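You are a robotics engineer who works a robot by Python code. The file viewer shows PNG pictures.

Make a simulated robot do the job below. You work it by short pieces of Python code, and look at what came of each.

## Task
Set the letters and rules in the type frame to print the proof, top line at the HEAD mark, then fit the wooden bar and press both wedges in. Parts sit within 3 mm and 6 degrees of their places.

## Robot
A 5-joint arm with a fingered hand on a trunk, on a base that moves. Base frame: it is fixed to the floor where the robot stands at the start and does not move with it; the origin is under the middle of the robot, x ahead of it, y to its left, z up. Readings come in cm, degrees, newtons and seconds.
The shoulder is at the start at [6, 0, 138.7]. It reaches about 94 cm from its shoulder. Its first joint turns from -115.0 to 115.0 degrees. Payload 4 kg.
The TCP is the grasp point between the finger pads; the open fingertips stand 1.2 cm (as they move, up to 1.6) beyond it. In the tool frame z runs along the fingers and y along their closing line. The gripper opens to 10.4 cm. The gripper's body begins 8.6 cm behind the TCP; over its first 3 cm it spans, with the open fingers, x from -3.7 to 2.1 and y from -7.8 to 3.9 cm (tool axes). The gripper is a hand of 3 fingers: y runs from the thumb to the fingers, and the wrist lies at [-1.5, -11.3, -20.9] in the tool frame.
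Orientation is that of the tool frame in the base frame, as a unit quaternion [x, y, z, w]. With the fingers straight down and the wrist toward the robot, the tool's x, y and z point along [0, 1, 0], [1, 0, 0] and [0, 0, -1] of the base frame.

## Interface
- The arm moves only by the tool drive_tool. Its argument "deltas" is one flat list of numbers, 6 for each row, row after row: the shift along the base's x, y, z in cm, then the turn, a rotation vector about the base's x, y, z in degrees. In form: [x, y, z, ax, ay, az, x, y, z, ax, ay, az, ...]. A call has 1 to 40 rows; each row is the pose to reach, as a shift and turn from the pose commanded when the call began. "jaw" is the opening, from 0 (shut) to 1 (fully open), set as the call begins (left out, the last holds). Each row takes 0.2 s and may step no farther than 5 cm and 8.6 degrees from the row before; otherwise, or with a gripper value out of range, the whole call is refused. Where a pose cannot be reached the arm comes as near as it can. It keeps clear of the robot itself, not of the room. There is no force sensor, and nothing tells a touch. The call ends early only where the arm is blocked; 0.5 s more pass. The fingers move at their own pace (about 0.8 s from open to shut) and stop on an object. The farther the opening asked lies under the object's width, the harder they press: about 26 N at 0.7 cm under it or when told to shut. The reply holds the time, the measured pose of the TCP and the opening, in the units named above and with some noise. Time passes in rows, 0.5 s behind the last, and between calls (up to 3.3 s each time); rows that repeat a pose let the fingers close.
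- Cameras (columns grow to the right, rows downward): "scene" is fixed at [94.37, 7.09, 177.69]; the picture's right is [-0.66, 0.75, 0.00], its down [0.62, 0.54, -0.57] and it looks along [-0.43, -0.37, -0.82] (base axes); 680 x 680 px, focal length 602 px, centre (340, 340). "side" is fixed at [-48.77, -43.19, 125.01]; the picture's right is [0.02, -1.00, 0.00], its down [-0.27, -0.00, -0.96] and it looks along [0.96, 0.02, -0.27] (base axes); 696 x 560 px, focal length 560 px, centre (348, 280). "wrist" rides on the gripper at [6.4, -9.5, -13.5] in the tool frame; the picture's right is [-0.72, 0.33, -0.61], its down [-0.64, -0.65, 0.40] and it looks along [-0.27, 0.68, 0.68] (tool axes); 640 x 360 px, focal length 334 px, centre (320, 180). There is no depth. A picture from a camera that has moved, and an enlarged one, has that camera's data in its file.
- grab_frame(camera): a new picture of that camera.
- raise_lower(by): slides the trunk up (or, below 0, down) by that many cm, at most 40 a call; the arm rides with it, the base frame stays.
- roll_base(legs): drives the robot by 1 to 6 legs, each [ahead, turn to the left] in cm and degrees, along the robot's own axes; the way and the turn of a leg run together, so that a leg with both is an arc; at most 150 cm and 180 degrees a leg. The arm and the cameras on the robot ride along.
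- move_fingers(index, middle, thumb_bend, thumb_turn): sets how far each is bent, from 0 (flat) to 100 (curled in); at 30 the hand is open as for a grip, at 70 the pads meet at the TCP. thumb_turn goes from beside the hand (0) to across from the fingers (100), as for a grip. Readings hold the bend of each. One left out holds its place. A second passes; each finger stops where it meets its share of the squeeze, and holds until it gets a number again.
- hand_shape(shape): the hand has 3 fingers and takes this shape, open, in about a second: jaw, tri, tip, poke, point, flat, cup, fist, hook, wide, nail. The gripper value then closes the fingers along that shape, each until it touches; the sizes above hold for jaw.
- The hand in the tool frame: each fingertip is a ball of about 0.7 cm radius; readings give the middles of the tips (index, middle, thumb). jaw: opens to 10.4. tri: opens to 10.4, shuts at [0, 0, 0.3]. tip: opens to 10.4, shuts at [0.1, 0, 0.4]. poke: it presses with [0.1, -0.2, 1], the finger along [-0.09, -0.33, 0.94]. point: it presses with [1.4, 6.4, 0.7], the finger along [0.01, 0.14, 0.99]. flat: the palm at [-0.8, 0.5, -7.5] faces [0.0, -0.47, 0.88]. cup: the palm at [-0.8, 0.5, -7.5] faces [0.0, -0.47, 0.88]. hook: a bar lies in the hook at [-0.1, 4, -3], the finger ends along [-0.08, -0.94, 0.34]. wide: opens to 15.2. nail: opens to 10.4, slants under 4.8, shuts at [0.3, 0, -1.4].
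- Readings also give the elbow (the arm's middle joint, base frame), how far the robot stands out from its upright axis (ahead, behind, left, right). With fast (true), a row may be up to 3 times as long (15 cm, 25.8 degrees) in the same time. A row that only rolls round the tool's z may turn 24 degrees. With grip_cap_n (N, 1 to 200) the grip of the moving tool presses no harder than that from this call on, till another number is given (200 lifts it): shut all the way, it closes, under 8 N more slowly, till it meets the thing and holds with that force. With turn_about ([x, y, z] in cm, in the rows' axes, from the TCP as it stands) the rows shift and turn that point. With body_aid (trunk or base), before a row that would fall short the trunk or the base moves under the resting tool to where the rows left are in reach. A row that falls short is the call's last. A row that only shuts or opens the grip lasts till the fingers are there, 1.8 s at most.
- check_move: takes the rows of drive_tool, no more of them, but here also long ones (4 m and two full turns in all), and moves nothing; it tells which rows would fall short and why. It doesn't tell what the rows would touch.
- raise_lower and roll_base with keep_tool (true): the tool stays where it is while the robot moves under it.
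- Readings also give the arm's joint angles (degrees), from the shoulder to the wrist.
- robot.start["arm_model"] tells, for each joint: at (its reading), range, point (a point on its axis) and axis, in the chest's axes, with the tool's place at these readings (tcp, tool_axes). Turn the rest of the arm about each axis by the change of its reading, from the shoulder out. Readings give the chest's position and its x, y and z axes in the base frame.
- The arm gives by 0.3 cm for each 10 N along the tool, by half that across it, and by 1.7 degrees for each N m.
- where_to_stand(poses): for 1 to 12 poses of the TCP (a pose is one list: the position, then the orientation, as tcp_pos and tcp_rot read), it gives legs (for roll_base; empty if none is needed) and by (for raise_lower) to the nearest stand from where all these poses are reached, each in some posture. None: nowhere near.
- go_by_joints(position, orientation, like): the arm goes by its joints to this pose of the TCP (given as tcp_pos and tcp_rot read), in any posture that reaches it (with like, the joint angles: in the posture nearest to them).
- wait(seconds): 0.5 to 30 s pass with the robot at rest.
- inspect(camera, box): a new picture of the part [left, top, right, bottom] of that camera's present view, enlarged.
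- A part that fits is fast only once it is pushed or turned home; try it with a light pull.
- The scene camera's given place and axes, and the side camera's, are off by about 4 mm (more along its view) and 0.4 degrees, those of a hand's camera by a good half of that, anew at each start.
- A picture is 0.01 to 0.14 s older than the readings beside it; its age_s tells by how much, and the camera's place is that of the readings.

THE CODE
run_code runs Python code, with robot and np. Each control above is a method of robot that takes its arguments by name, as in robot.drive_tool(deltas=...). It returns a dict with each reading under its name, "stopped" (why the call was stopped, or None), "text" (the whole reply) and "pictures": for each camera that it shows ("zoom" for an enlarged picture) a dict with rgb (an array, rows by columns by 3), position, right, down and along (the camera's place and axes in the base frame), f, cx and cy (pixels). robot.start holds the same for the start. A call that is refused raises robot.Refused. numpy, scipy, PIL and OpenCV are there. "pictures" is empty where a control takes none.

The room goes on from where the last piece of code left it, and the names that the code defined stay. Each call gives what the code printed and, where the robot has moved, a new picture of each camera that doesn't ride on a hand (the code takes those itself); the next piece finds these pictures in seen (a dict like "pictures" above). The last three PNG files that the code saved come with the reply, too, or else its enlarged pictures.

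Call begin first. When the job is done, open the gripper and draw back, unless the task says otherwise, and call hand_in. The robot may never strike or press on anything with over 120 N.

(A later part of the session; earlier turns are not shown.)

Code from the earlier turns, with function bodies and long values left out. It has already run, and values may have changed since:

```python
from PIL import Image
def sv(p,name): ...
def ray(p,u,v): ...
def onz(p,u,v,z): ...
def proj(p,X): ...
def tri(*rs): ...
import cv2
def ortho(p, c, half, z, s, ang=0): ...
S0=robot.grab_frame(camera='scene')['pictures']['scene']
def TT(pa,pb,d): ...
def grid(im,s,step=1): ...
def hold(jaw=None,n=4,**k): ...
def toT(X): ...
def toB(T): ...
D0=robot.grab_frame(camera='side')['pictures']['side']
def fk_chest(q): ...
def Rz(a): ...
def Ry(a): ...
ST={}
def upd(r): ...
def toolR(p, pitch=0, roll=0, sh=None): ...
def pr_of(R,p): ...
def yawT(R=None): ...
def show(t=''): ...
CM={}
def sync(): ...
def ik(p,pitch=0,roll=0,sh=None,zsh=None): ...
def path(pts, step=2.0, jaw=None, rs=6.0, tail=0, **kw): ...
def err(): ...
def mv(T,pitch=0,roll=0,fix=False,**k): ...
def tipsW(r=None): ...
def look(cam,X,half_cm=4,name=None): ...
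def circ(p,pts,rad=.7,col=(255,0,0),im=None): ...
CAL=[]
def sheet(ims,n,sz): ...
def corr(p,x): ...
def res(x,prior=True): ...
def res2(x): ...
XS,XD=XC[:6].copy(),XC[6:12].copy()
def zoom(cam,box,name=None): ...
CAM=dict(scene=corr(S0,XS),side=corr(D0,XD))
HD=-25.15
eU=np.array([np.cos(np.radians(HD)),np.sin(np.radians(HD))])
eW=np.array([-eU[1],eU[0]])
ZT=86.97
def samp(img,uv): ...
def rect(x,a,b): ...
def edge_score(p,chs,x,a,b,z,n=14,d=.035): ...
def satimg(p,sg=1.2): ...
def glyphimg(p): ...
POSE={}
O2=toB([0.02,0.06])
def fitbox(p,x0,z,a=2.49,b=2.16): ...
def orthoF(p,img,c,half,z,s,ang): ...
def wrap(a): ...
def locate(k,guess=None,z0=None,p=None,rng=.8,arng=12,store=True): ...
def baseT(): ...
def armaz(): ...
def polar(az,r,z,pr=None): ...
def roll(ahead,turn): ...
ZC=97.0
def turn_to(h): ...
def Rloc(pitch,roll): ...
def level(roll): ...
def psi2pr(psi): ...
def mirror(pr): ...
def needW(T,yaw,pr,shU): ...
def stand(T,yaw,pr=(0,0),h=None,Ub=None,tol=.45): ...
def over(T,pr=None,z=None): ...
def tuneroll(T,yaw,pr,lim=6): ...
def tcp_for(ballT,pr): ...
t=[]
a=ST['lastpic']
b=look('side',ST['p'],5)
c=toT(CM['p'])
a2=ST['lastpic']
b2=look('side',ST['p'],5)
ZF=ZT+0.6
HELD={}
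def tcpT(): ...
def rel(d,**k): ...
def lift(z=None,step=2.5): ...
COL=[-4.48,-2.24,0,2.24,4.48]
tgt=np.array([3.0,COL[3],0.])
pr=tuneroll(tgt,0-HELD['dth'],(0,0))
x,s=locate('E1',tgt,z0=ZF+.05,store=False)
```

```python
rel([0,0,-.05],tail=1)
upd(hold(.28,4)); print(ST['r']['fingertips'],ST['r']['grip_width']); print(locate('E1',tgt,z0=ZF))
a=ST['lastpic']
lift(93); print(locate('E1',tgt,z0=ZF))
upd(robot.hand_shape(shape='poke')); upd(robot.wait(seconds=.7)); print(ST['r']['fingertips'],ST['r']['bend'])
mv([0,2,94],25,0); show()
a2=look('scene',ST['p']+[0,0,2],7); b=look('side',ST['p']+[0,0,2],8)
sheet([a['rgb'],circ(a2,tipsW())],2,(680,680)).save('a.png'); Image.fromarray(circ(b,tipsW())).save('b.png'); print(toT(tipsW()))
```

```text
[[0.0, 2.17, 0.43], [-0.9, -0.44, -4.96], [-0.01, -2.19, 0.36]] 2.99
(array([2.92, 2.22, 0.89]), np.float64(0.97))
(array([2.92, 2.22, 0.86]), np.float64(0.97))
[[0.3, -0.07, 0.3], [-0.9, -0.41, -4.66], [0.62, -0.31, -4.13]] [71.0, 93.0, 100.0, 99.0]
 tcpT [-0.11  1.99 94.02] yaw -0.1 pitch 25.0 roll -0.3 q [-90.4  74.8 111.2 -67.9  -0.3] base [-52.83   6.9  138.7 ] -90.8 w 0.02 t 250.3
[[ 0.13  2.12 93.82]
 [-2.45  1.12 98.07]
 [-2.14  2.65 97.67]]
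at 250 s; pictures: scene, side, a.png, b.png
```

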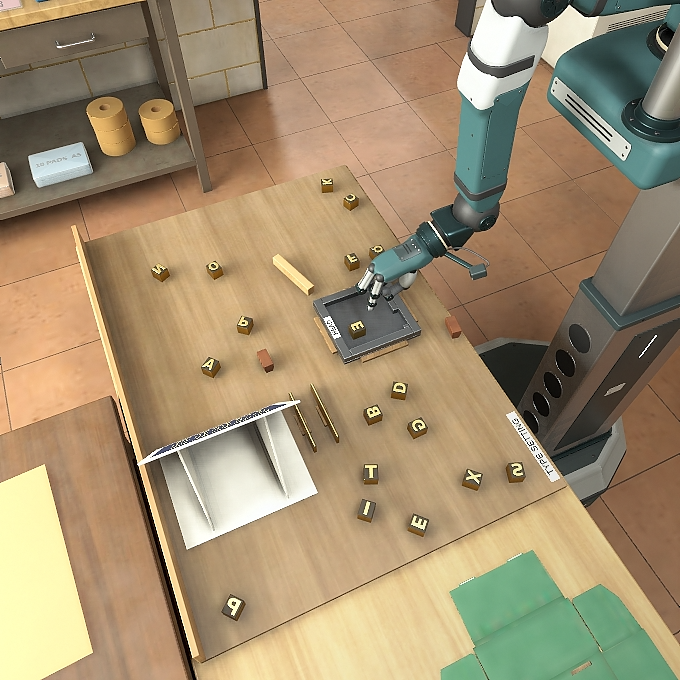

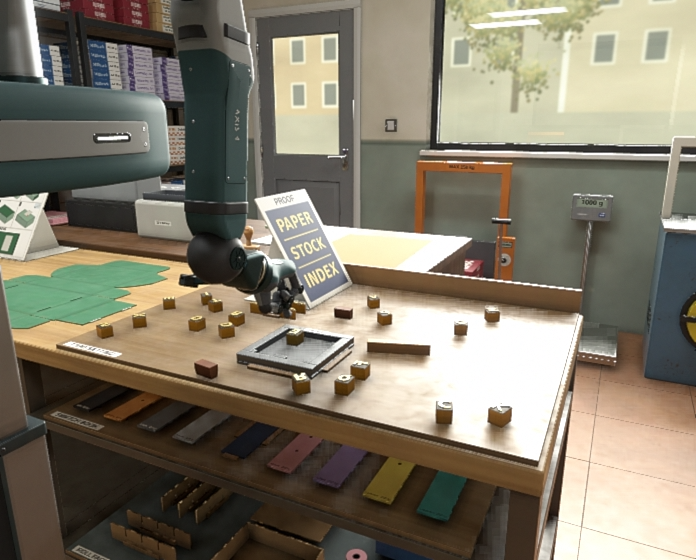

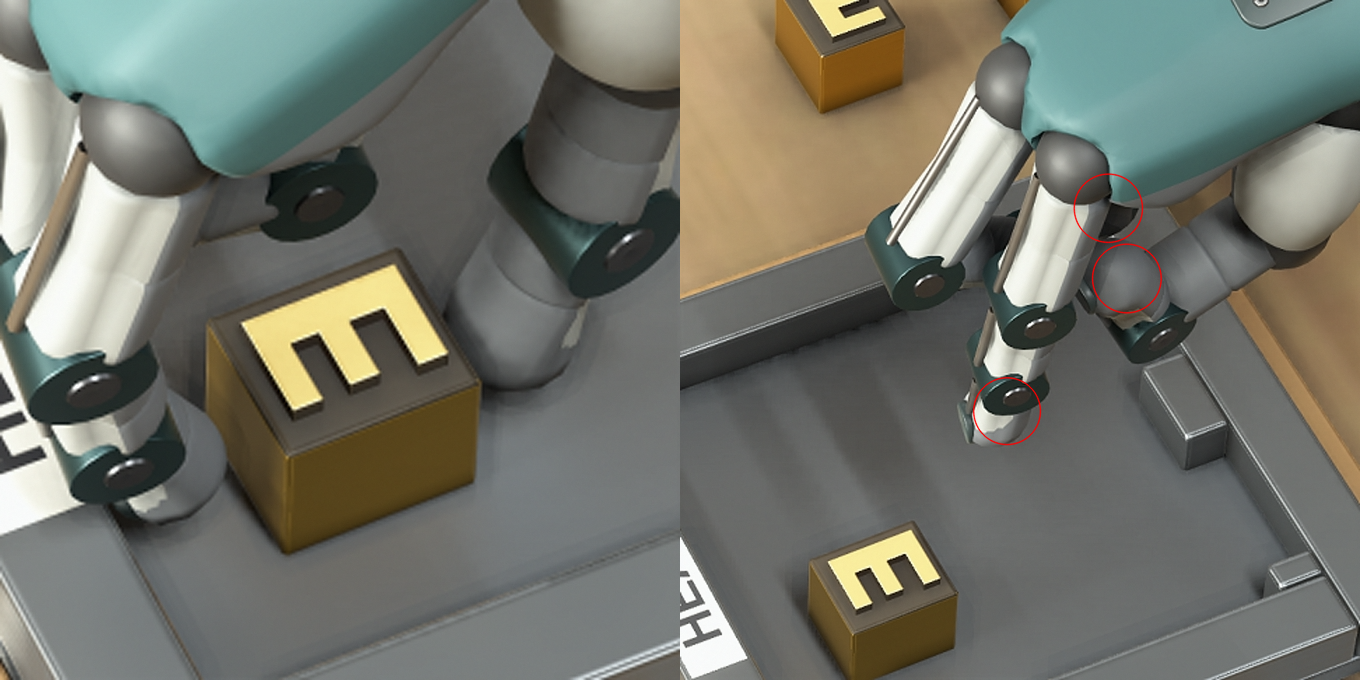

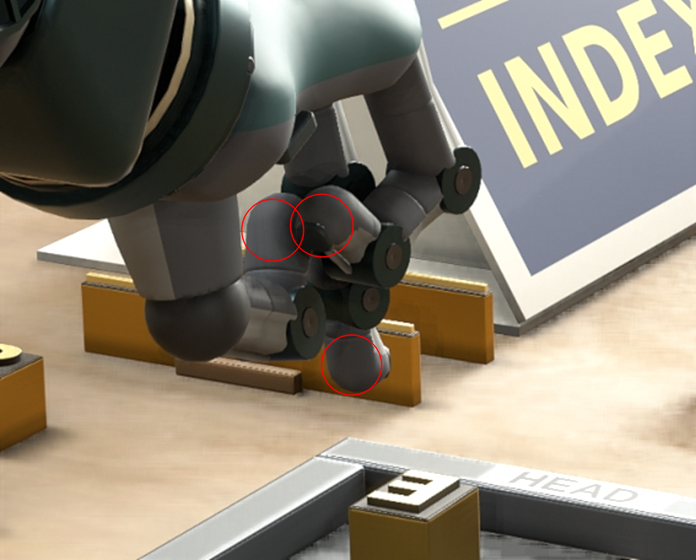

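```python
PK=np.array([0.2,-0.03,0.33]); PP=(20,0)
def ptcp(B,pr=None):
    pr=PP if pr is None else pr
    X=toB(B); return toT(X-toolR(X,*pr)@PK)
def pmv(B,pr=None,**k):
    pr=PP if pr is None else pr
    return mv(ptcp(B,pr),*pr,**k)
x=POSE['E1'].copy(); zp=ZF+1.25
pmv([x[0]-2.5,x[1],91.5],fix=True); pmv([x[0]-2.5,x[1],zp],step=.8)
for u in (1.3,1.9,2.4):
    pmv([u,x[1],zp],step=.3); y,s=locate('E1',z0=ZF,rng=1.2); print(u,y,s,'lead',y[0]-1.25-u,err()[0])
sv(look('scene',toB([2,1,89]),7),'a.png'); sv(look('side',ST['p'],6),'b.png')
```

```text
1.3 [ 3.6   2.23 -3.16] 0.97 lead 1.0529479331103688 [ 0.05  0.03 -0.09]
1.9 [ 4.25  2.15 -5.63] 0.97 lead 1.0966820987875825 [-0.02 -0.06 -0.  ]
2.4 [ 4.71  2.1  -7.16] 0.97 lead 1.0623432609268701 [-0.1  -0.07  0.12]
at 256 s; pictures: scene, side, a.png, b.png
```

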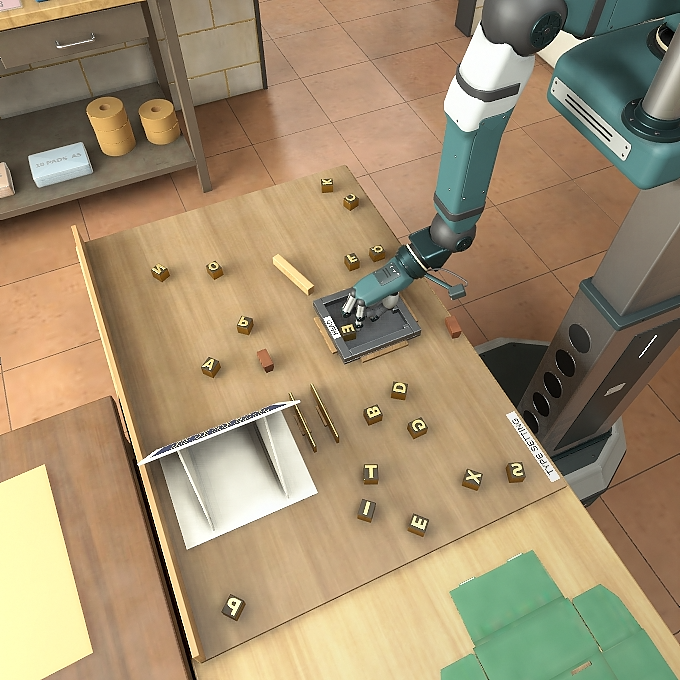

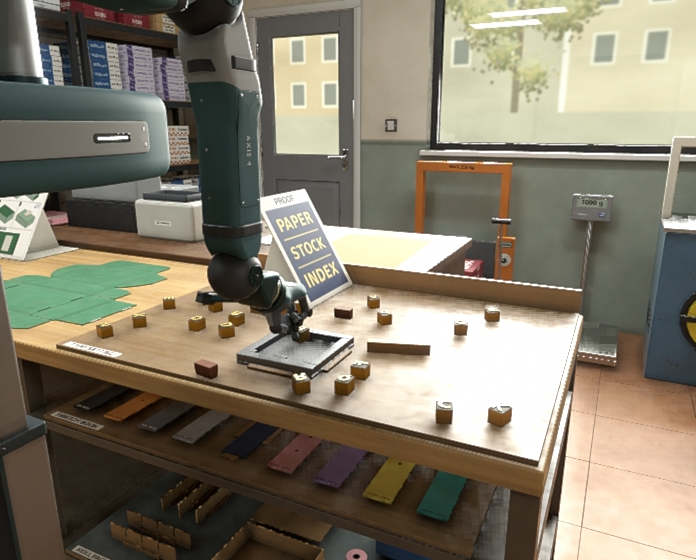

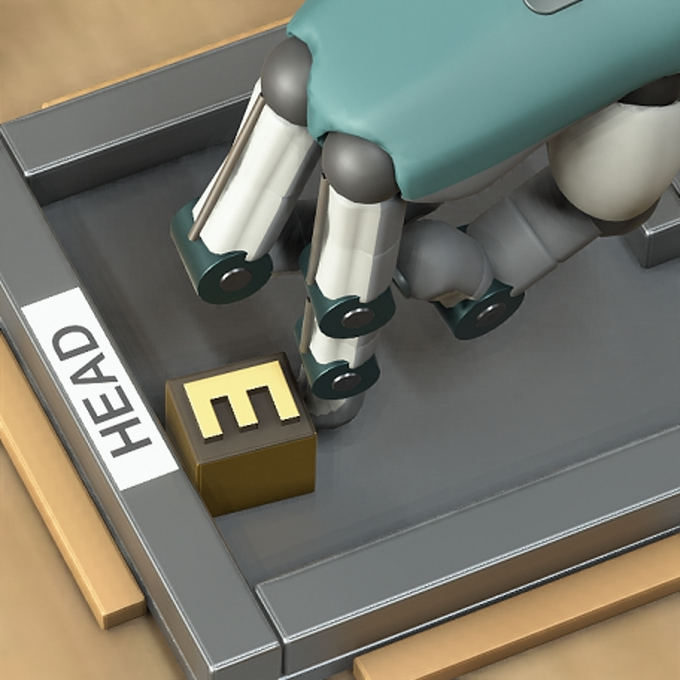

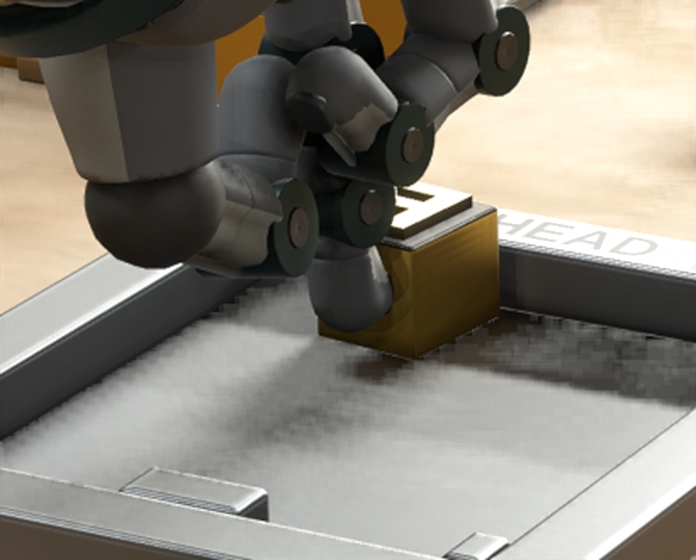

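```python
for u,w in ((2.55,2.22),(2.7,2.22),(2.8,2.22)):
    pmv([u,w,zp],step=.15); y,s=locate('E1',z0=ZF,rng=.6); print(u,y,s,'lead',y[0]-1.25-u,err()[0],ST['r']['fingertips'][0])
pmv([2.0,2.22,zp],step=.4); lift(95); print(locate('E1',z0=ZF))
def frameview(name='a.png',z=None):
    p=look('scene',toB([0,0,89]),9.5); z=ZF+2 if z is None else z
    im=grid(ortho(p,O2,8,z,55,HD),55); Image.fromarray(im).save(name); return p
over([-3,-14],(0,0)); frameview()
```

```text
2.55 [ 4.71  2.1  -7.16] 0.96 lead 0.9123432609268702 [ 0.05 -0.   -0.  ] [0.27, -0.19, 0.21]
2.7 [ 4.75  2.06 -5.27] 0.93 lead 0.8005961046265266 [-0.07  0.01 -0.  ] [0.18, -0.13, 0.19]
2.8 [ 4.82  2.02 -1.69] 0.9 lead 0.766620369348586 [-0.14  0.07 -0.03] [0.12, -0.11, 0.14]
(array([4.84, 1.97, 0.09]), np.float64(0.97))
at 264 s; pictures: scene, side, a.png
```

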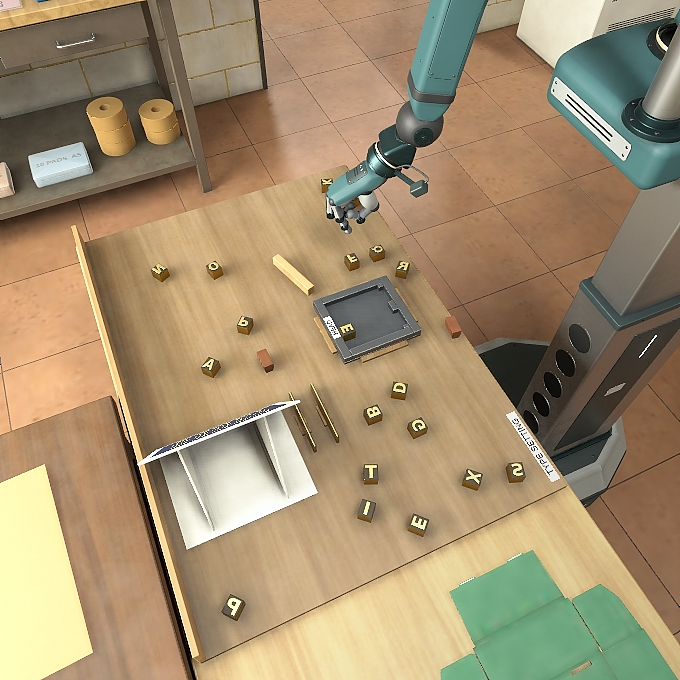

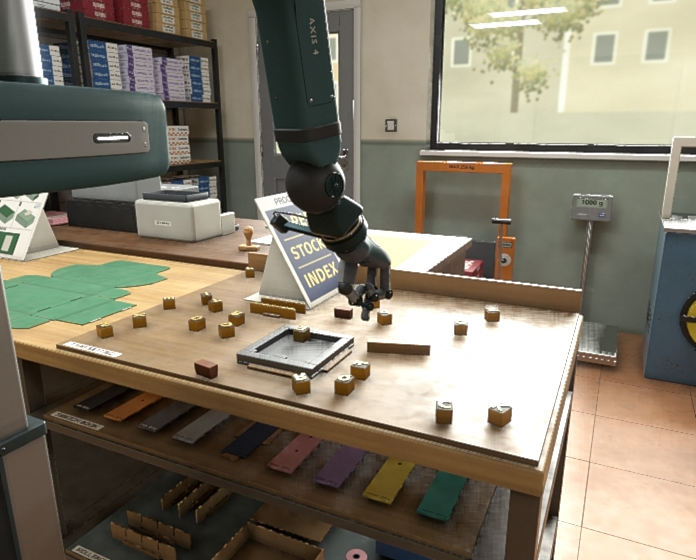

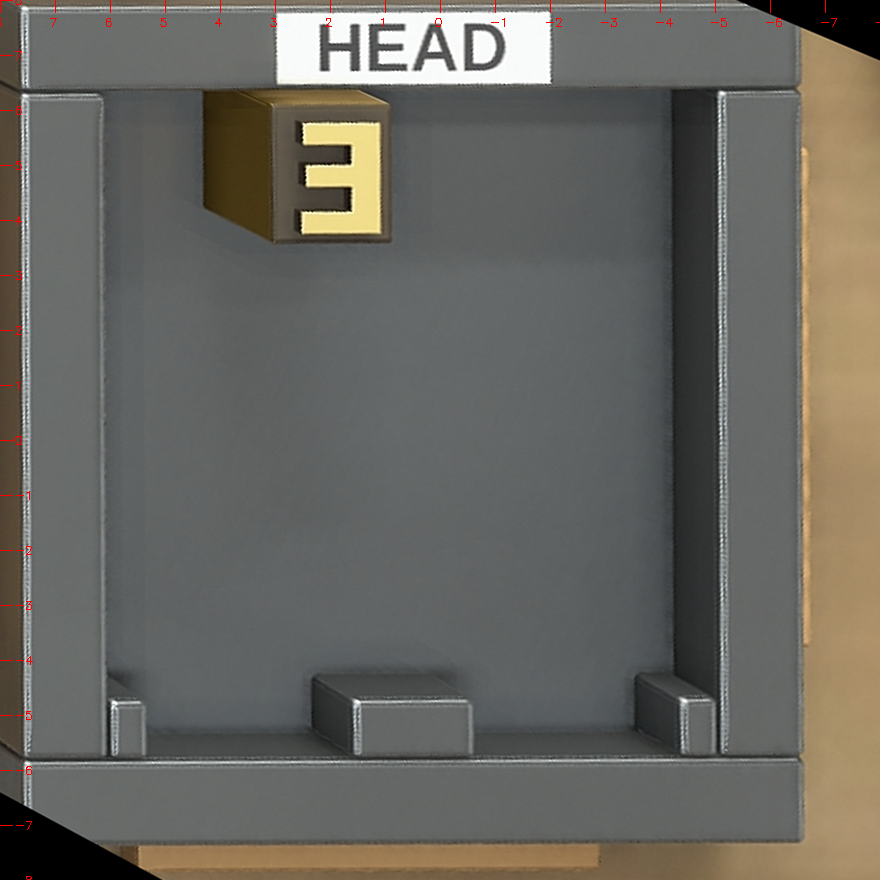

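```python
def shape(s,jaw=None):
    if ST['r']['shape']!=s: upd(robot.hand_shape(shape=s))
    if jaw is not None: upd(hold(jaw,3))
def trunk(z):
    if abs(z-ST['c'][2])>1:
        dz=z-ST['c'][2]; upd(robot.raise_lower(by=float(dz))); sync()
def pick(k,yaw=None,psi=0,h=None,depth=.55,Ub=None,dostand=True,force=10,z0=None,relook=True):
    z0=ZT if z0 is None else z0
    if relook: print('before',k,locate(k,z0=z0))
    x=POSE[k].copy()
    yaw=x[2] if yaw is None else x[2]+round(wrap(yaw-x[2])/90)*90
    wide=abs(wrap(2*(yaw-x[2])))<10
    pr=psi2pr(psi)
    if dostand: stand(x,yaw,pr,h,Ub)
    pr=tuneroll(x,yaw,pr)
    over(x,pr); shape('tip',.37 if wide else .34)
    y=Rz(yaw)[:2,:2]@[-.1,0]
    T=tcp_for([x[0]+y[0],x[1]+y[1],z0+2-depth],pr)
    mv(T+[0,0,2.6],*pr,fix=True); mv(T,*pr,step=.7,tail=1)
    upd(hold(0,5,grip_cap_n=force))
    x2,s=locate(k,z0=z0,store=False)
    if s<.75: x2=x
    HELD.clear(); HELD.update(k=k,b=CM['R'].T@(toB([x2[0],x2[1],z0])-CM['p']),dth=wrap(x2[2]-yawT(CM['R'])),pr=tuple(pr),w=ST['r']['grip_width'])
    print('gripped',k,x2,s,'w',HELD['w'],'b',HELD['b'],'dth %.1f'%HELD['dth'],'pr',pr,ST['r']['fingertips'][0],ST['r']['fingertips'][2])
    if abs(HELD['w']-(2.1 if wide else 1.8))>.45: raise RuntimeError('odd width')
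    lift()
    if abs(ST['r']['grip_width']-HELD['w'])>.25: raise RuntimeError('lost it?')
def held_tcp(T,pr):
    X=toB(T); p=X.copy()
    for i in range(3): p=X-toolR(p,*pr)@HELD['b']
    return toT(p)
def put(xy,theta,flip=False,h=None,dostand=True,Ub=None):
    k=HELD['k']; pr=mirror(HELD['pr']) if flip else HELD['pr']; yaw=wrap(theta-HELD['dth'])
    if dostand: stand(xy,yaw,pr,h,Ub)
    over(xy)
    if flip: mv(tcpT(),*pr,rs=6)
    T=held_tcp([xy[0],xy[1],ZT],pr)
    mv(T+[0,0,1.5],*pr,fix=True)
    if abs(ST['r']['grip_width']-HELD['w'])>.25: raise RuntimeError('lost it?')
    mv(T+[0,0,0.0],*pr,step=.4,tail=1)
    th=wrap(yawT(CM['R'])+HELD['dth']); ST['putpic']=look('side',ST['p'],6)
    upd(hold(.33,4)); lift()
    if flip: mv(tcpT(),0,0,rs=7)
    POSE[k]=np.array([xy[0],xy[1],th]); a,r=armaz(); polar(max(a-18,baseT()[2]-108),r,ZC,(0,0))
    print('put',k,'expected',POSE[k].copy(),'seen',locate(k,rng=1.0,arng=15))
pick('R',47.65,psi=20)
show(); sv(look('scene',ST['p'],7),'a.png'); sv(ST['lastpic'],'b.png')
```

```text
before R (array([ -11.58,   -7.65, -132.4 ]), np.float64(0.97))
stand [-52.92 -35.31  89.99] yaw there 47.8 want 47.6 r 46.7
gripped R [ -11.58   -7.65 -132.4 ] 0.0 w 2.22 b [0.41 0.1  1.71] dth -179.9 pr [  2.76 -25.1 ] [0.09, 1.82, 0.44] [-0.01, -1.72, 0.24]
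 tcpT [-11.94  -7.71  97.17] yaw 47.7 pitch 2.9 roll -25.2 q [ 62.2  58.4 122.4 -40.7 -25.3] base [-52.82 -35.15 138.68] 90.0 w 2.23 t 298.7
at 299 s; pictures: scene, side, a.png, b.png
```

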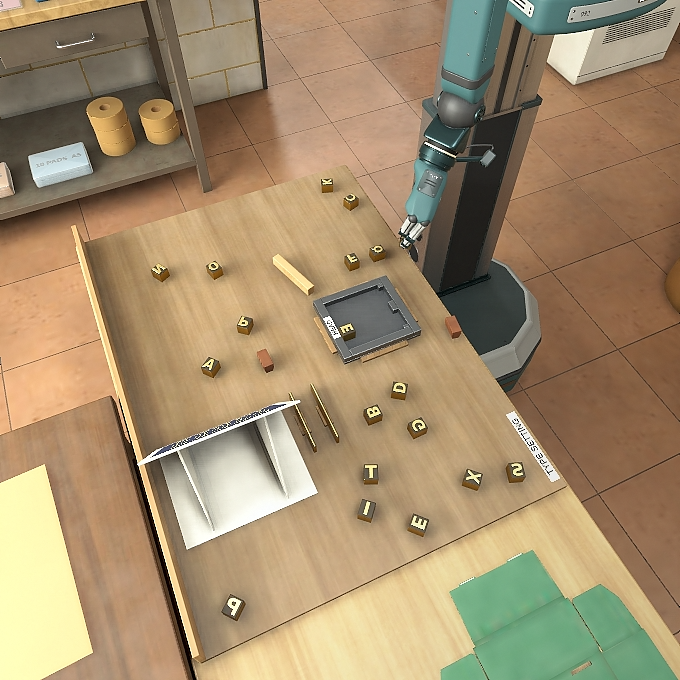

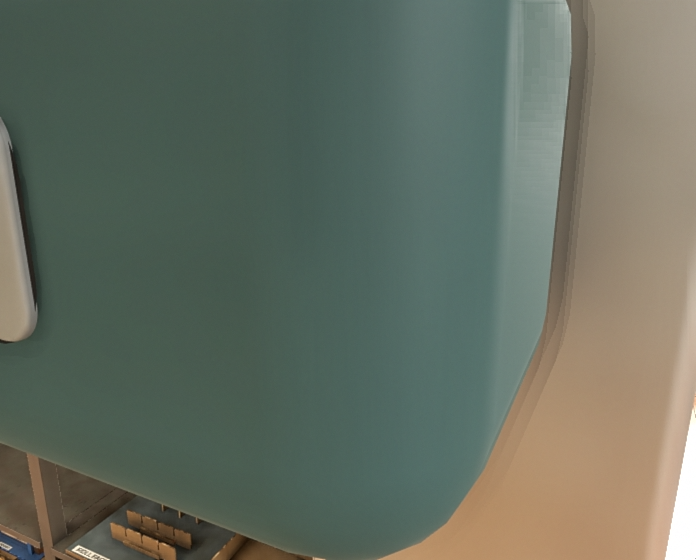

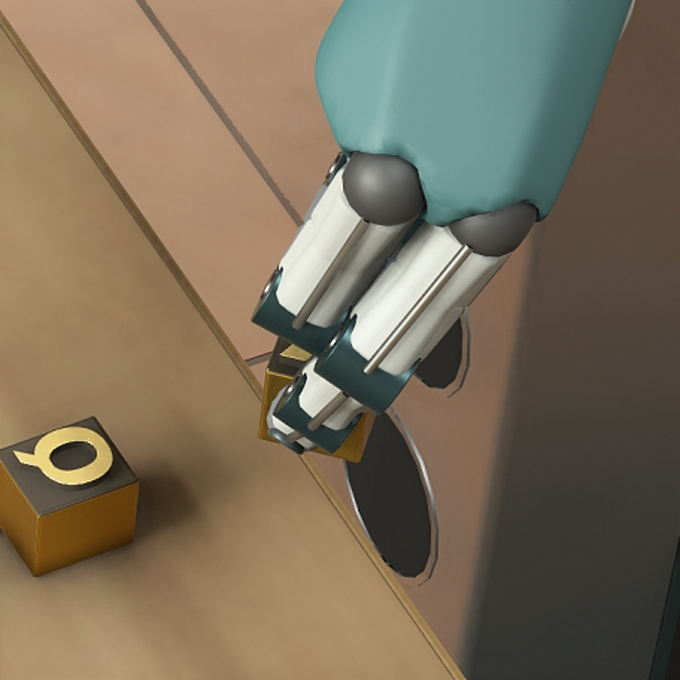

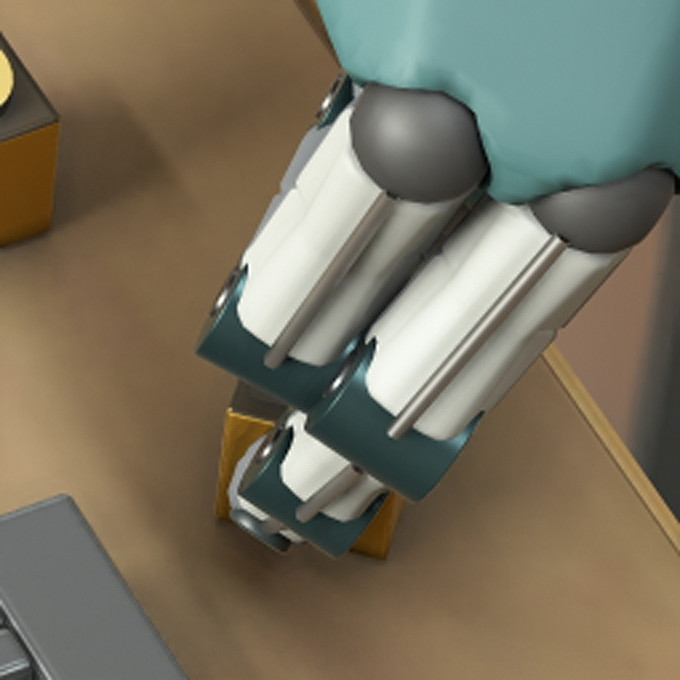

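```python
yaw_pick=yawT(CM['R'])
SA=np.array([-7.,16.5])
print(ik(toB([-7,16.5,89]),*mirror(HELD['pr']),sh=toB([-52.8,19])),mirror(HELD['pr']))
put(SA,14,flip=True)
sv(ST['putpic'],'a.png'); sv(ST['lastpic'],'b.png'); show()
```

```text
{'ok': True, 'D': np.float64(64.89018706569614), 'q2': np.float64(88.28794566899776), 'q4': np.float64(55.527663561216656), 'q6': np.float64(75.94271949410907), 'az': np.float64(-28.427738098072783)} (np.float64(-76.75832872432348), np.float64(154.903279626497))
stand [-53.06  15.13  90.29] yaw there -166.1 want -166.1 r 46.3
put R expected [-7.   16.5  13.88] seen (array([-6.68, 16.26, 13.56]), np.float64(0.97))
 tcpT [-8.76  7.08 96.94] yaw -19.7 pitch 0.1 roll 0.3 q [109.8  58.3 121.  -36.4   0.2] base [-52.94  15.16 138.63] 90.3 w 3.54 t 329.5
at 329 s; pictures: scene, side, a.png, b.png
```

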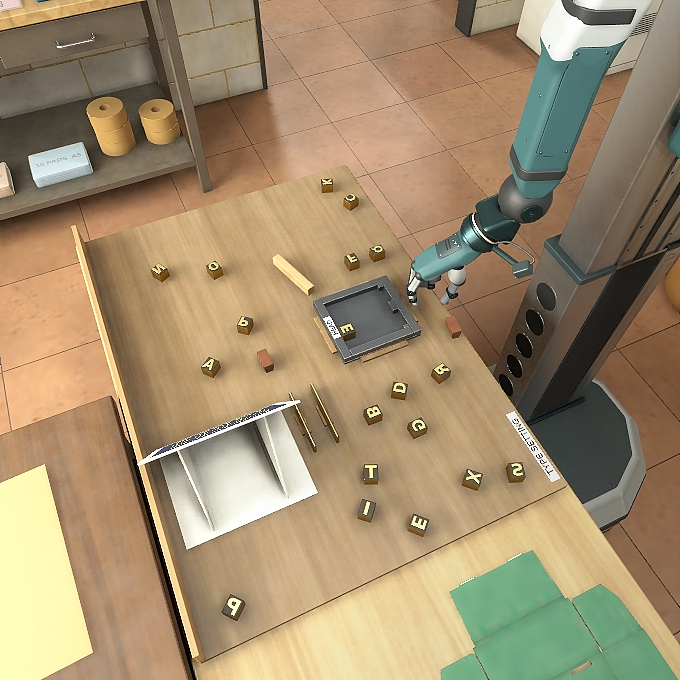

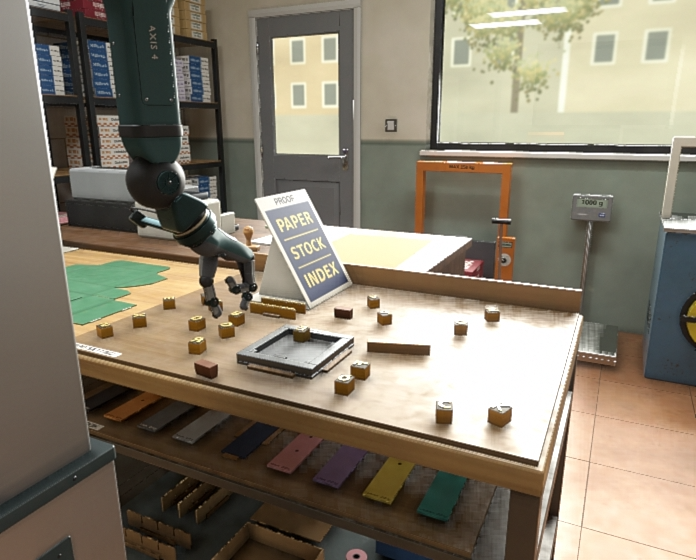

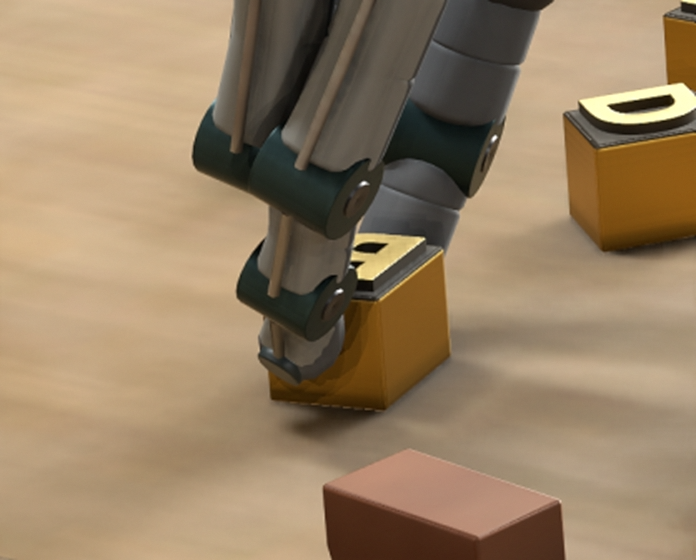

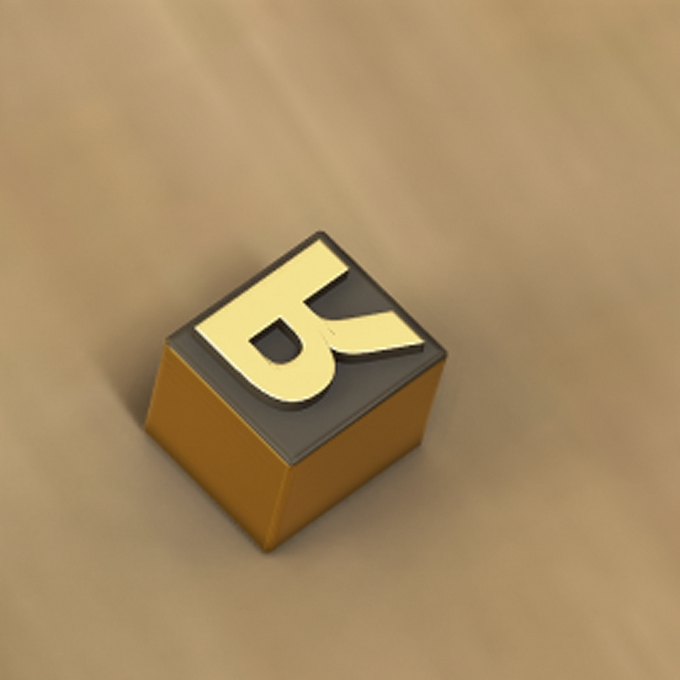

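```python
def shiftcal(d):
    global O2,CAM
    v=d[0]*eU+d[1]*eW; XS[:2]-=v; XD[:2]-=v; O2=O2-v; CAM=dict(scene=corr(S0,XS),side=corr(D0,XD))
shiftcal([.22,-.08])
def pick(k,yaw=None,psi=0,h=None,depth=.55,Ub=None,dostand=True,force=10,z0=None,relook=True):
    z0=ZT if z0 is None else z0
    if relook: print('before',k,locate(k,z0=z0))
    x=POSE[k].copy()
    yaw=x[2] if yaw is None else x[2]+round(wrap(yaw-x[2])/90)*90
    wide=abs(wrap(2*(yaw-x[2])))<10
    pr=psi2pr(psi)
    if dostand: stand(x,yaw,pr,h,Ub)
    pr=tuneroll(x,yaw,pr)
    over(x,pr); shape('tip',.37 if wide else .34)
    y=Rz(yaw)[:2,:2]@[.02,0.04]
    T=tcp_for([x[0]+y[0],x[1]+y[1],z0+2-depth],pr)
    mv(T+[0,0,2.6],*pr,fix=True); mv(T,*pr,step=.7,tail=1)
    upd(hold(0,5,grip_cap_n=force))
    x2,s=locate(k,z0=z0,store=False)
    if s<.75: x2=x
    HELD.clear(); HELD.update(k=k,b=CM['R'].T@(toB([x2[0],x2[1],z0])-CM['p']),dth=wrap(x2[2]-yawT(CM['R'])),pr=tuple(pr),w=ST['r']['grip_width'])
    print('gripped',k,x2,s,'w',HELD['w'],'b',HELD['b'],'dth %.1f'%HELD['dth'],'pr',pr,ST['r']['fingertips'][0],ST['r']['fingertips'][2])
    if abs(HELD['w']-(2.1 if wide else 1.8))>.45: raise RuntimeError('odd width')
    lift()
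    if abs(ST['r']['grip_width']-HELD['w'])>.25: raise RuntimeError('lost it?')
def setin(U,W,release=True,drop=0.0,jaw=.275):
    k=HELD['k']; tgt=np.array([U,W,0.])
    stand(tgt,-HELD['dth'],h=-90); over(tgt,(0,0))
    pr=tuneroll(tgt,-HELD['dth'],(0,0))
    T=held_tcp([U,W,ZF],pr); hv=2.5
    mv(T+[0,0,hv],*pr,fix=True)
    if abs(ST['r']['grip_width']-HELD['w'])>.25: raise RuntimeError('lost it?')
    for it in range(3):
        x,s=locate(k,tgt,z0=ZF+hv,store=False); print(' hover',x,s)
        if s<.7 or np.linalg.norm(x[:2]-tgt[:2])>.8 or abs(x[2])>5: raise RuntimeError('check the held letter')
        if np.linalg.norm(x[:2]-tgt[:2])<.05 and abs(x[2])<.8: break
        c=tcpT()+np.r_[tgt[:2]-x[:2],0]; pr=tuneroll(c,yawT(CM['R'])-x[2],pr); mv(c,*pr,tail=1)
    rel([0,0,-hv+1.4],step=.5,tail=1); x,s=locate(k,tgt,z0=ZF+1.4,store=False); print(' mid',x,s)
    if s>.75 and np.linalg.norm(x[:2]-tgt[:2])>.04: rel(np.r_[tgt[:2]-x[:2],0],tail=1)
    rel([0,0,-1.4+drop],step=.3,tail=1); x,s=locate(k,tgt,z0=ZF+drop,store=False); print(' down',x,s,err()[0])
    if s>.7 and (np.linalg.norm(x[:2]-tgt[:2])>.3 or abs(x[2])>4): raise RuntimeError('not seated')
    if release:
        upd(hold(jaw,4)); lift(93.5); POSE[k]=tgt; print(' set',k,locate(k,z0=ZF))
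LEAD=.85; E0=-.2
def slide(k,Uend,over_=0.0,zp=None,stepu=.45,back=.55):
    zp=ZF+1.25 if zp is None else zp
    shape('poke'); x,s=locate(k,z0=ZF); u=x[0]-1.25-LEAD
    w=x[1]+E0+np.clip(x[2]*.1,-.45,.45)
    pmv([u-back,w,max(92.0,zp+2.5)],fix=True); pmv([u-back,w,zp],step=.7)
    while x[0]<Uend-.07:
        du=min(stepu,Uend-x[0]); un=x[0]+du-1.25-LEAD
        wn=x[1]+E0+np.clip(x[2]*.11,-.5,.5)-1.25*np.sin(np.radians(x[2]))
        pts=[]
        if abs(wn-w)>.1: pts+=[[u-.22,w,zp],[u-.22,wn,zp]]; w=wn
        pts+=[[un,w,zp]]
        path([(toB(ptcp(b)),*PP) for b in pts],step=.2); u=un
        y,s=locate(k,z0=ZF,rng=.8); print('  push',round(u,2),round(w-y[1],2),y,s)
        if s<.7: raise RuntimeError('lost sight')
        stuck=y[0]-x[0]<du*.3; x=y
        if stuck: break
    if over_>0 and x[0]>Uend-.3:
        w2=x[1]+E0*.5
        path([(toB(ptcp(b)),*PP) for b in ([u-.25,w,zp],[u-.25,w2,zp],[Uend-1.25-LEAD+over_,w2,zp])],step=.15); w=w2
        u=Uend-1.25-LEAD
    pmv([u-.45,w,zp],step=.3); lift(93.5); print(' slid',k,locate(k,z0=ZF))
pick('R',h=-90)
setin(2.2,4.40)
frameview()
```

```text
before R (array([-6.68, 16.26, 13.51]), np.float64(0.97))
stand [-52.65   9.38 -89.89] yaw there 13.8 want 13.5 r 47.7
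gripped R [-6.68 16.26 13.51] 0.54 w 2.21 b [-0.03 -0.02  1.76] dth 0.3 pr [0.   0.38] [-0.08, 1.77, 0.44] [0.09, -1.8, 0.23]
stand [-52.61   8.99 -89.88] yaw there -0.1 want -0.3 r 54.8
 hover [2.33 4.41 1.  ] 0.97
 hover [ 2.21  4.42 -0.94] 0.97
 hover [ 2.22  4.43 -0.21] 0.97
 mid [ 2.2   4.42 -0.2 ] 0.97
 down [2.09 4.35 0.66] 0.97 [0.01 0.09 0.02]
 set R (array([2.09, 4.34, 0.53]), np.float64(0.96))
at 376 s; pictures: scene, side, a.png
```

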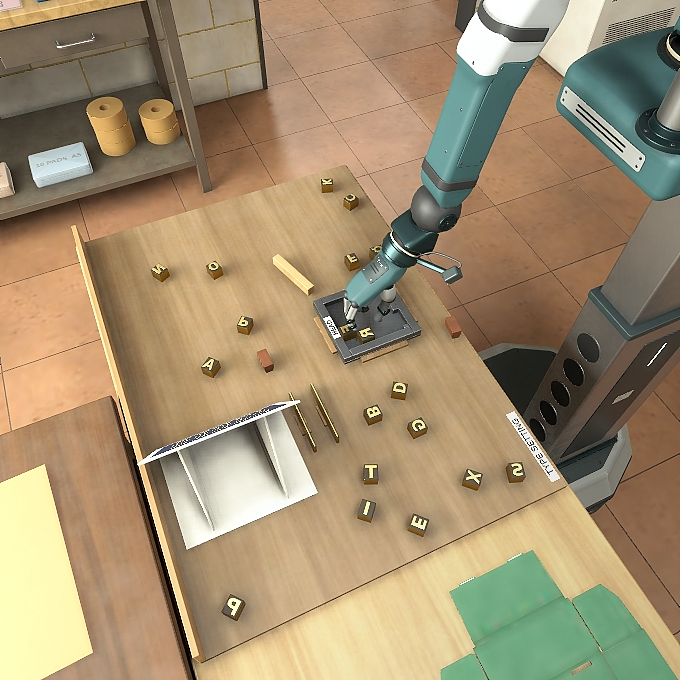

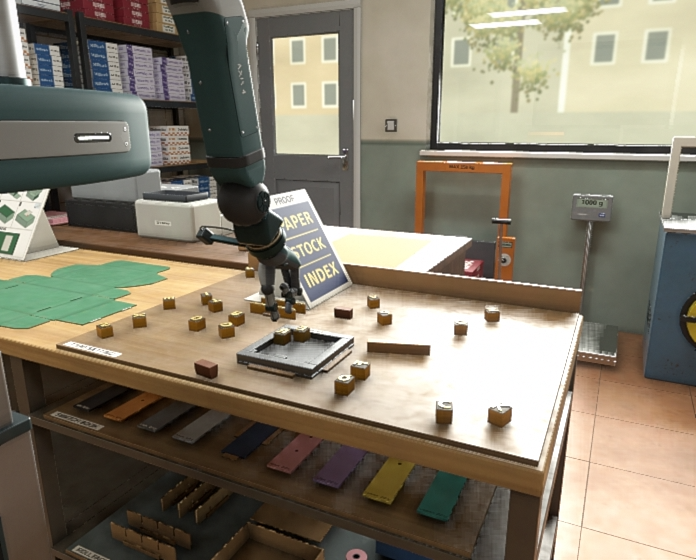

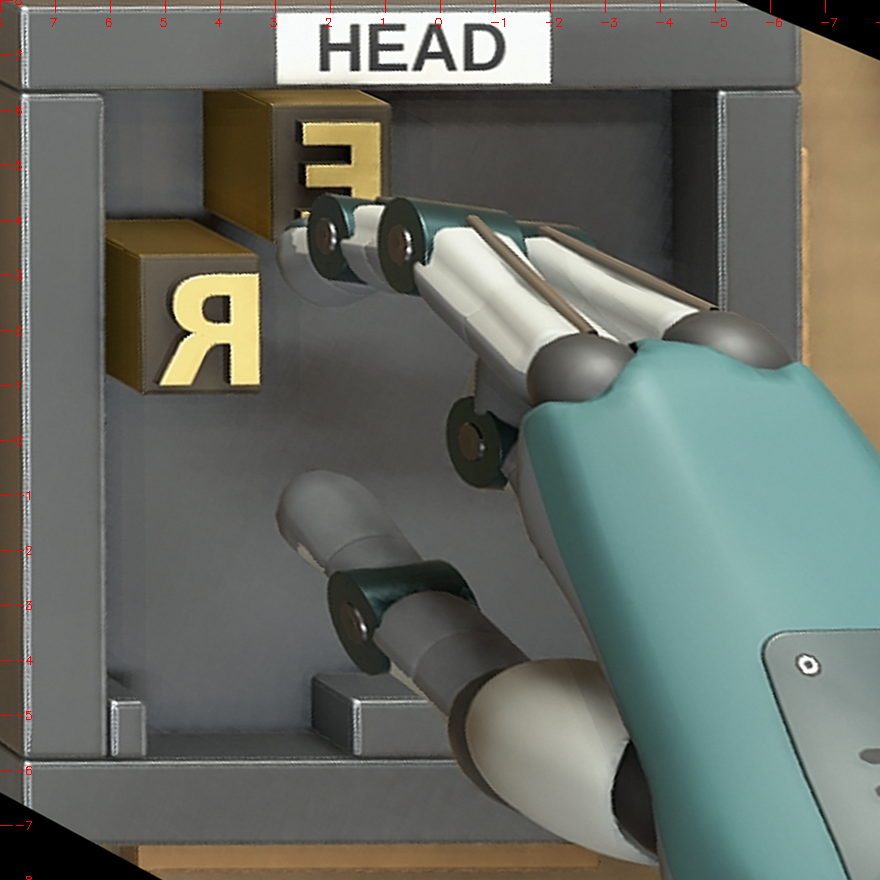

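```python
slide('R',4.85,over_=.2)
def clear():
    a,r=armaz(); polar(-25,52,max(ZC,CM['p'][2]),(0,0))
clear(); frameview(); print(locate('E1',z0=ZF),locate('R',z0=ZF))
```

```text
push 0.44 -0.13 [ 2.4   4.33 -1.19] 0.96
  push 0.75 -0.27 [ 2.77  4.3  -1.28] 0.96
  push 1.12 -0.27 [ 3.12  4.3  -2.27] 0.96
  push 1.47 -0.39 [ 3.41  4.28 -1.06] 0.96
  push 1.76 -0.41 [ 3.67  4.31 -1.1 ] 0.96
  push 2.02 -0.28 [ 4.02  4.29 -0.85] 0.97
  push 2.37 -0.3 [ 4.35  4.31 -1.62] 0.97
  push 2.7 -0.3 [ 4.66  4.31 -2.2 ] 0.97
  push 2.75 -0.29 [ 4.77  4.3  -2.12] 0.97
  push 2.75 -0.39 [ 4.77  4.3  -2.12] 0.97
 slid R (array([ 4.79,  4.29, -1.73]), np.float64(0.97))
(array([4.84, 1.97, 0.07]), np.float64(0.97)) (array([ 4.79,  4.29, -1.73]), np.float64(0.97))
at 399 s; pictures: scene, side, a.png
```

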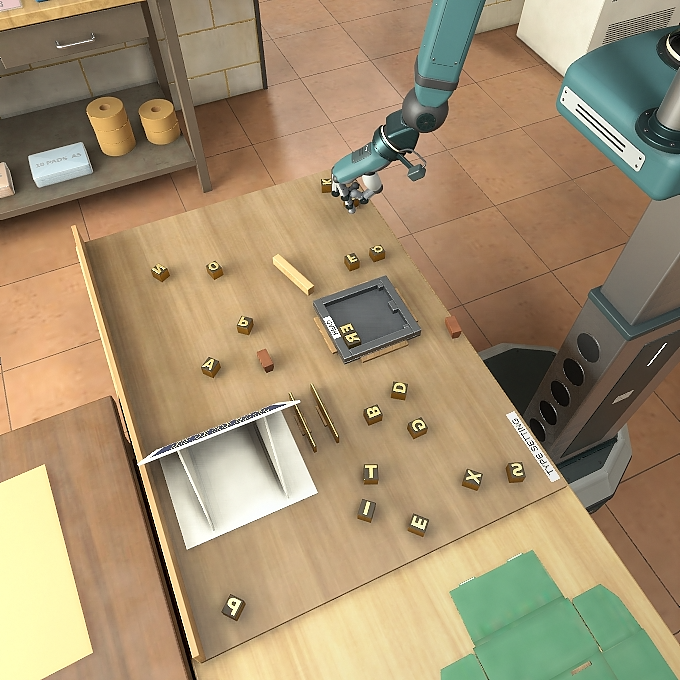

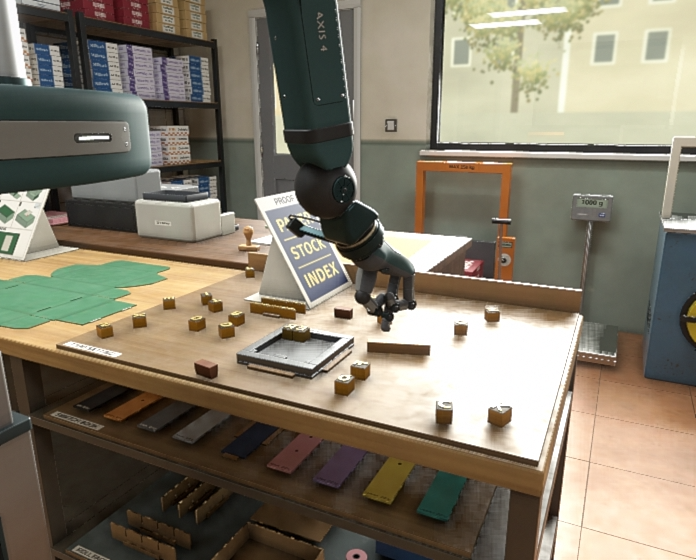

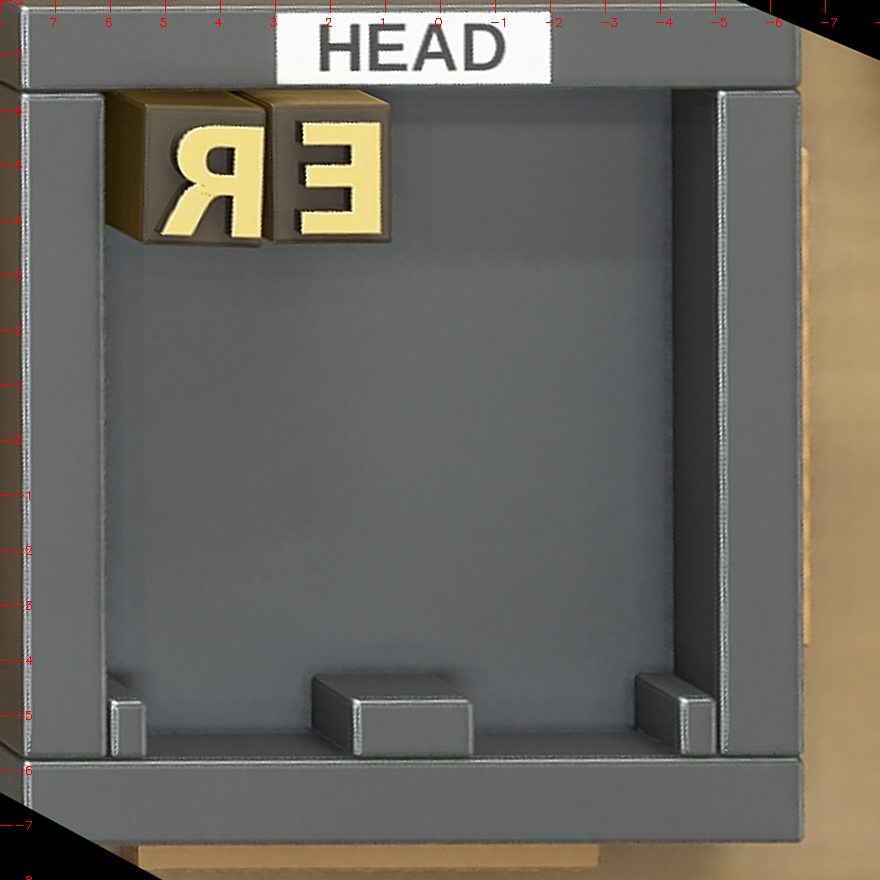

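```python
LEAD=.75; E0=-.3
SIDE={1:.75,-1:.75}
def nudge(k,Wt,du=0,zp=None,back=.55):
    zp=ZF+1.25 if zp is None else zp
    shape('poke'); x,s=locate(k,z0=ZF); sg=1 if Wt>x[1] else -1
    w=x[1]-sg*(1.075+SIDE[sg]); u=x[0]+du
    pmv([u,w-sg*back,92.5],fix=True); pmv([u,w-sg*back,zp],step=.6); w-=sg*.2
    for it in range(9):
        pmv([u,w,zp],step=.12); y,s=locate(k,z0=ZF,rng=.6); print('  nudge',round(w,2),y,s,'lead %.2f'%(sg*(y[1]-w)-1.075))
        if s<.6: print('lost sight'); break
        rem=sg*(Wt-y[1])
        if rem<.04: break
        w+=sg*min(rem,.25)
    pmv([u,w-sg*.35,zp],step=.2); lift(93.5); print(' nudged',k,locate(k,z0=ZF))
nudge('E1',2.22)
clear(); frameview(); print(locate('E1',z0=ZF),locate('R',z0=ZF))
```

```text
nudge -0.05 [4.84 1.97 0.09] 0.97 lead 0.95
  nudge 0.19 [4.84 2.01 0.13] 0.96 lead 0.74
  nudge 0.41 [ 4.83  2.14 -0.64] 0.96 lead 0.66
  nudge 0.48 [ 4.83  2.27 -0.44] 0.96 lead 0.71
 nudged E1 (array([ 4.83,  2.27, -0.35]), np.float64(0.97))
(array([ 4.83,  2.27, -0.35]), np.float64(0.97)) (array([ 4.8 ,  4.46, -0.1 ]), np.float64(0.97))
at 413 s; pictures: scene, side, a.png
```

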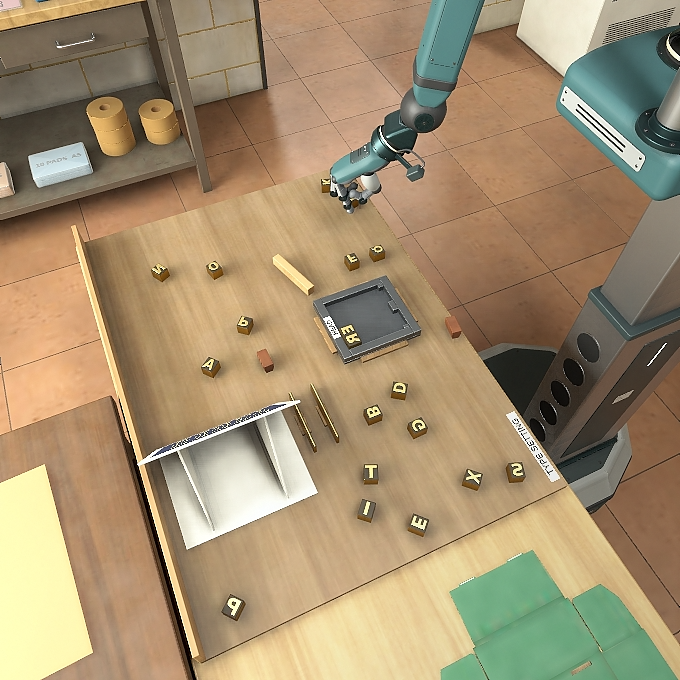

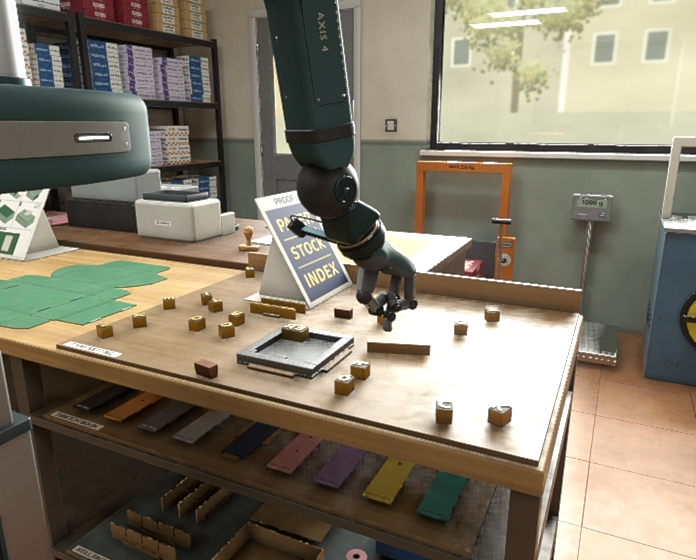

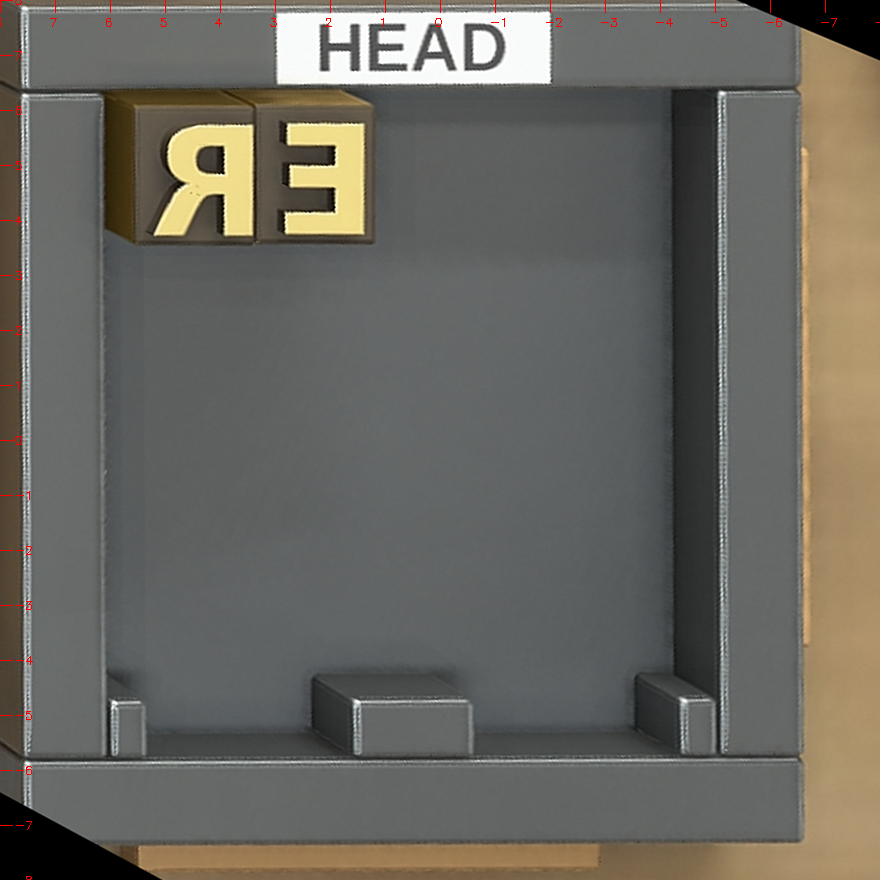

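```python
SIDE[1]=.69
trunk(131)
pick('P1',psi=28,h=15)
put(SA,0,h=-90)
sv(ST['putpic'],'a.png')
pick('P1',h=-90)
show()
```

```text
before P1 (array([21.11, -7.5 , 49.51]), np.float64(0.98))
stand [-52.5  -35.08  14.95] yaw there 49.7 want 49.5 r 72.6
gripped P1 [21.11 -7.5  49.51] 0.0 w 2.18 b [ 0.56 -0.02  1.66] dth -0.1 pr [  5.89 -35.8 ] [0.06, 1.9, 0.37] [0.04, -1.69, 0.3]
stand [-52.81  47.79 -89.51] yaw there -0.2 want 0.1 r 52.3
put P1 expected [-7.   16.5   0.11] seen (array([-6.85, 16.52,  0.45]), np.float64(0.98))
before P1 (array([-6.85, 16.52,  0.37]), np.float64(0.98))
stand [-52.6   20.83 -89.6 ] yaw there 0.2 want 0.4 r 45.7
gripped P1 [-6.94 16.54  1.49] 0.93 w 2.18 b [ 0.   -0.11  1.76] dth 1.1 pr [ 0.   -0.17] [0.04, 1.59, 0.4] [-0.06, -1.93, 0.28]
 tcpT [-7.02 16.59 96.99] yaw 0.7 pitch -0.1 roll -0.4 q [-89.9  44.2 129.  -30.1  -0.5] base [-52.56  20.8  131.01] -89.6 w 2.15 t 484.6
at 485 s; pictures: scene, side, a.png
```

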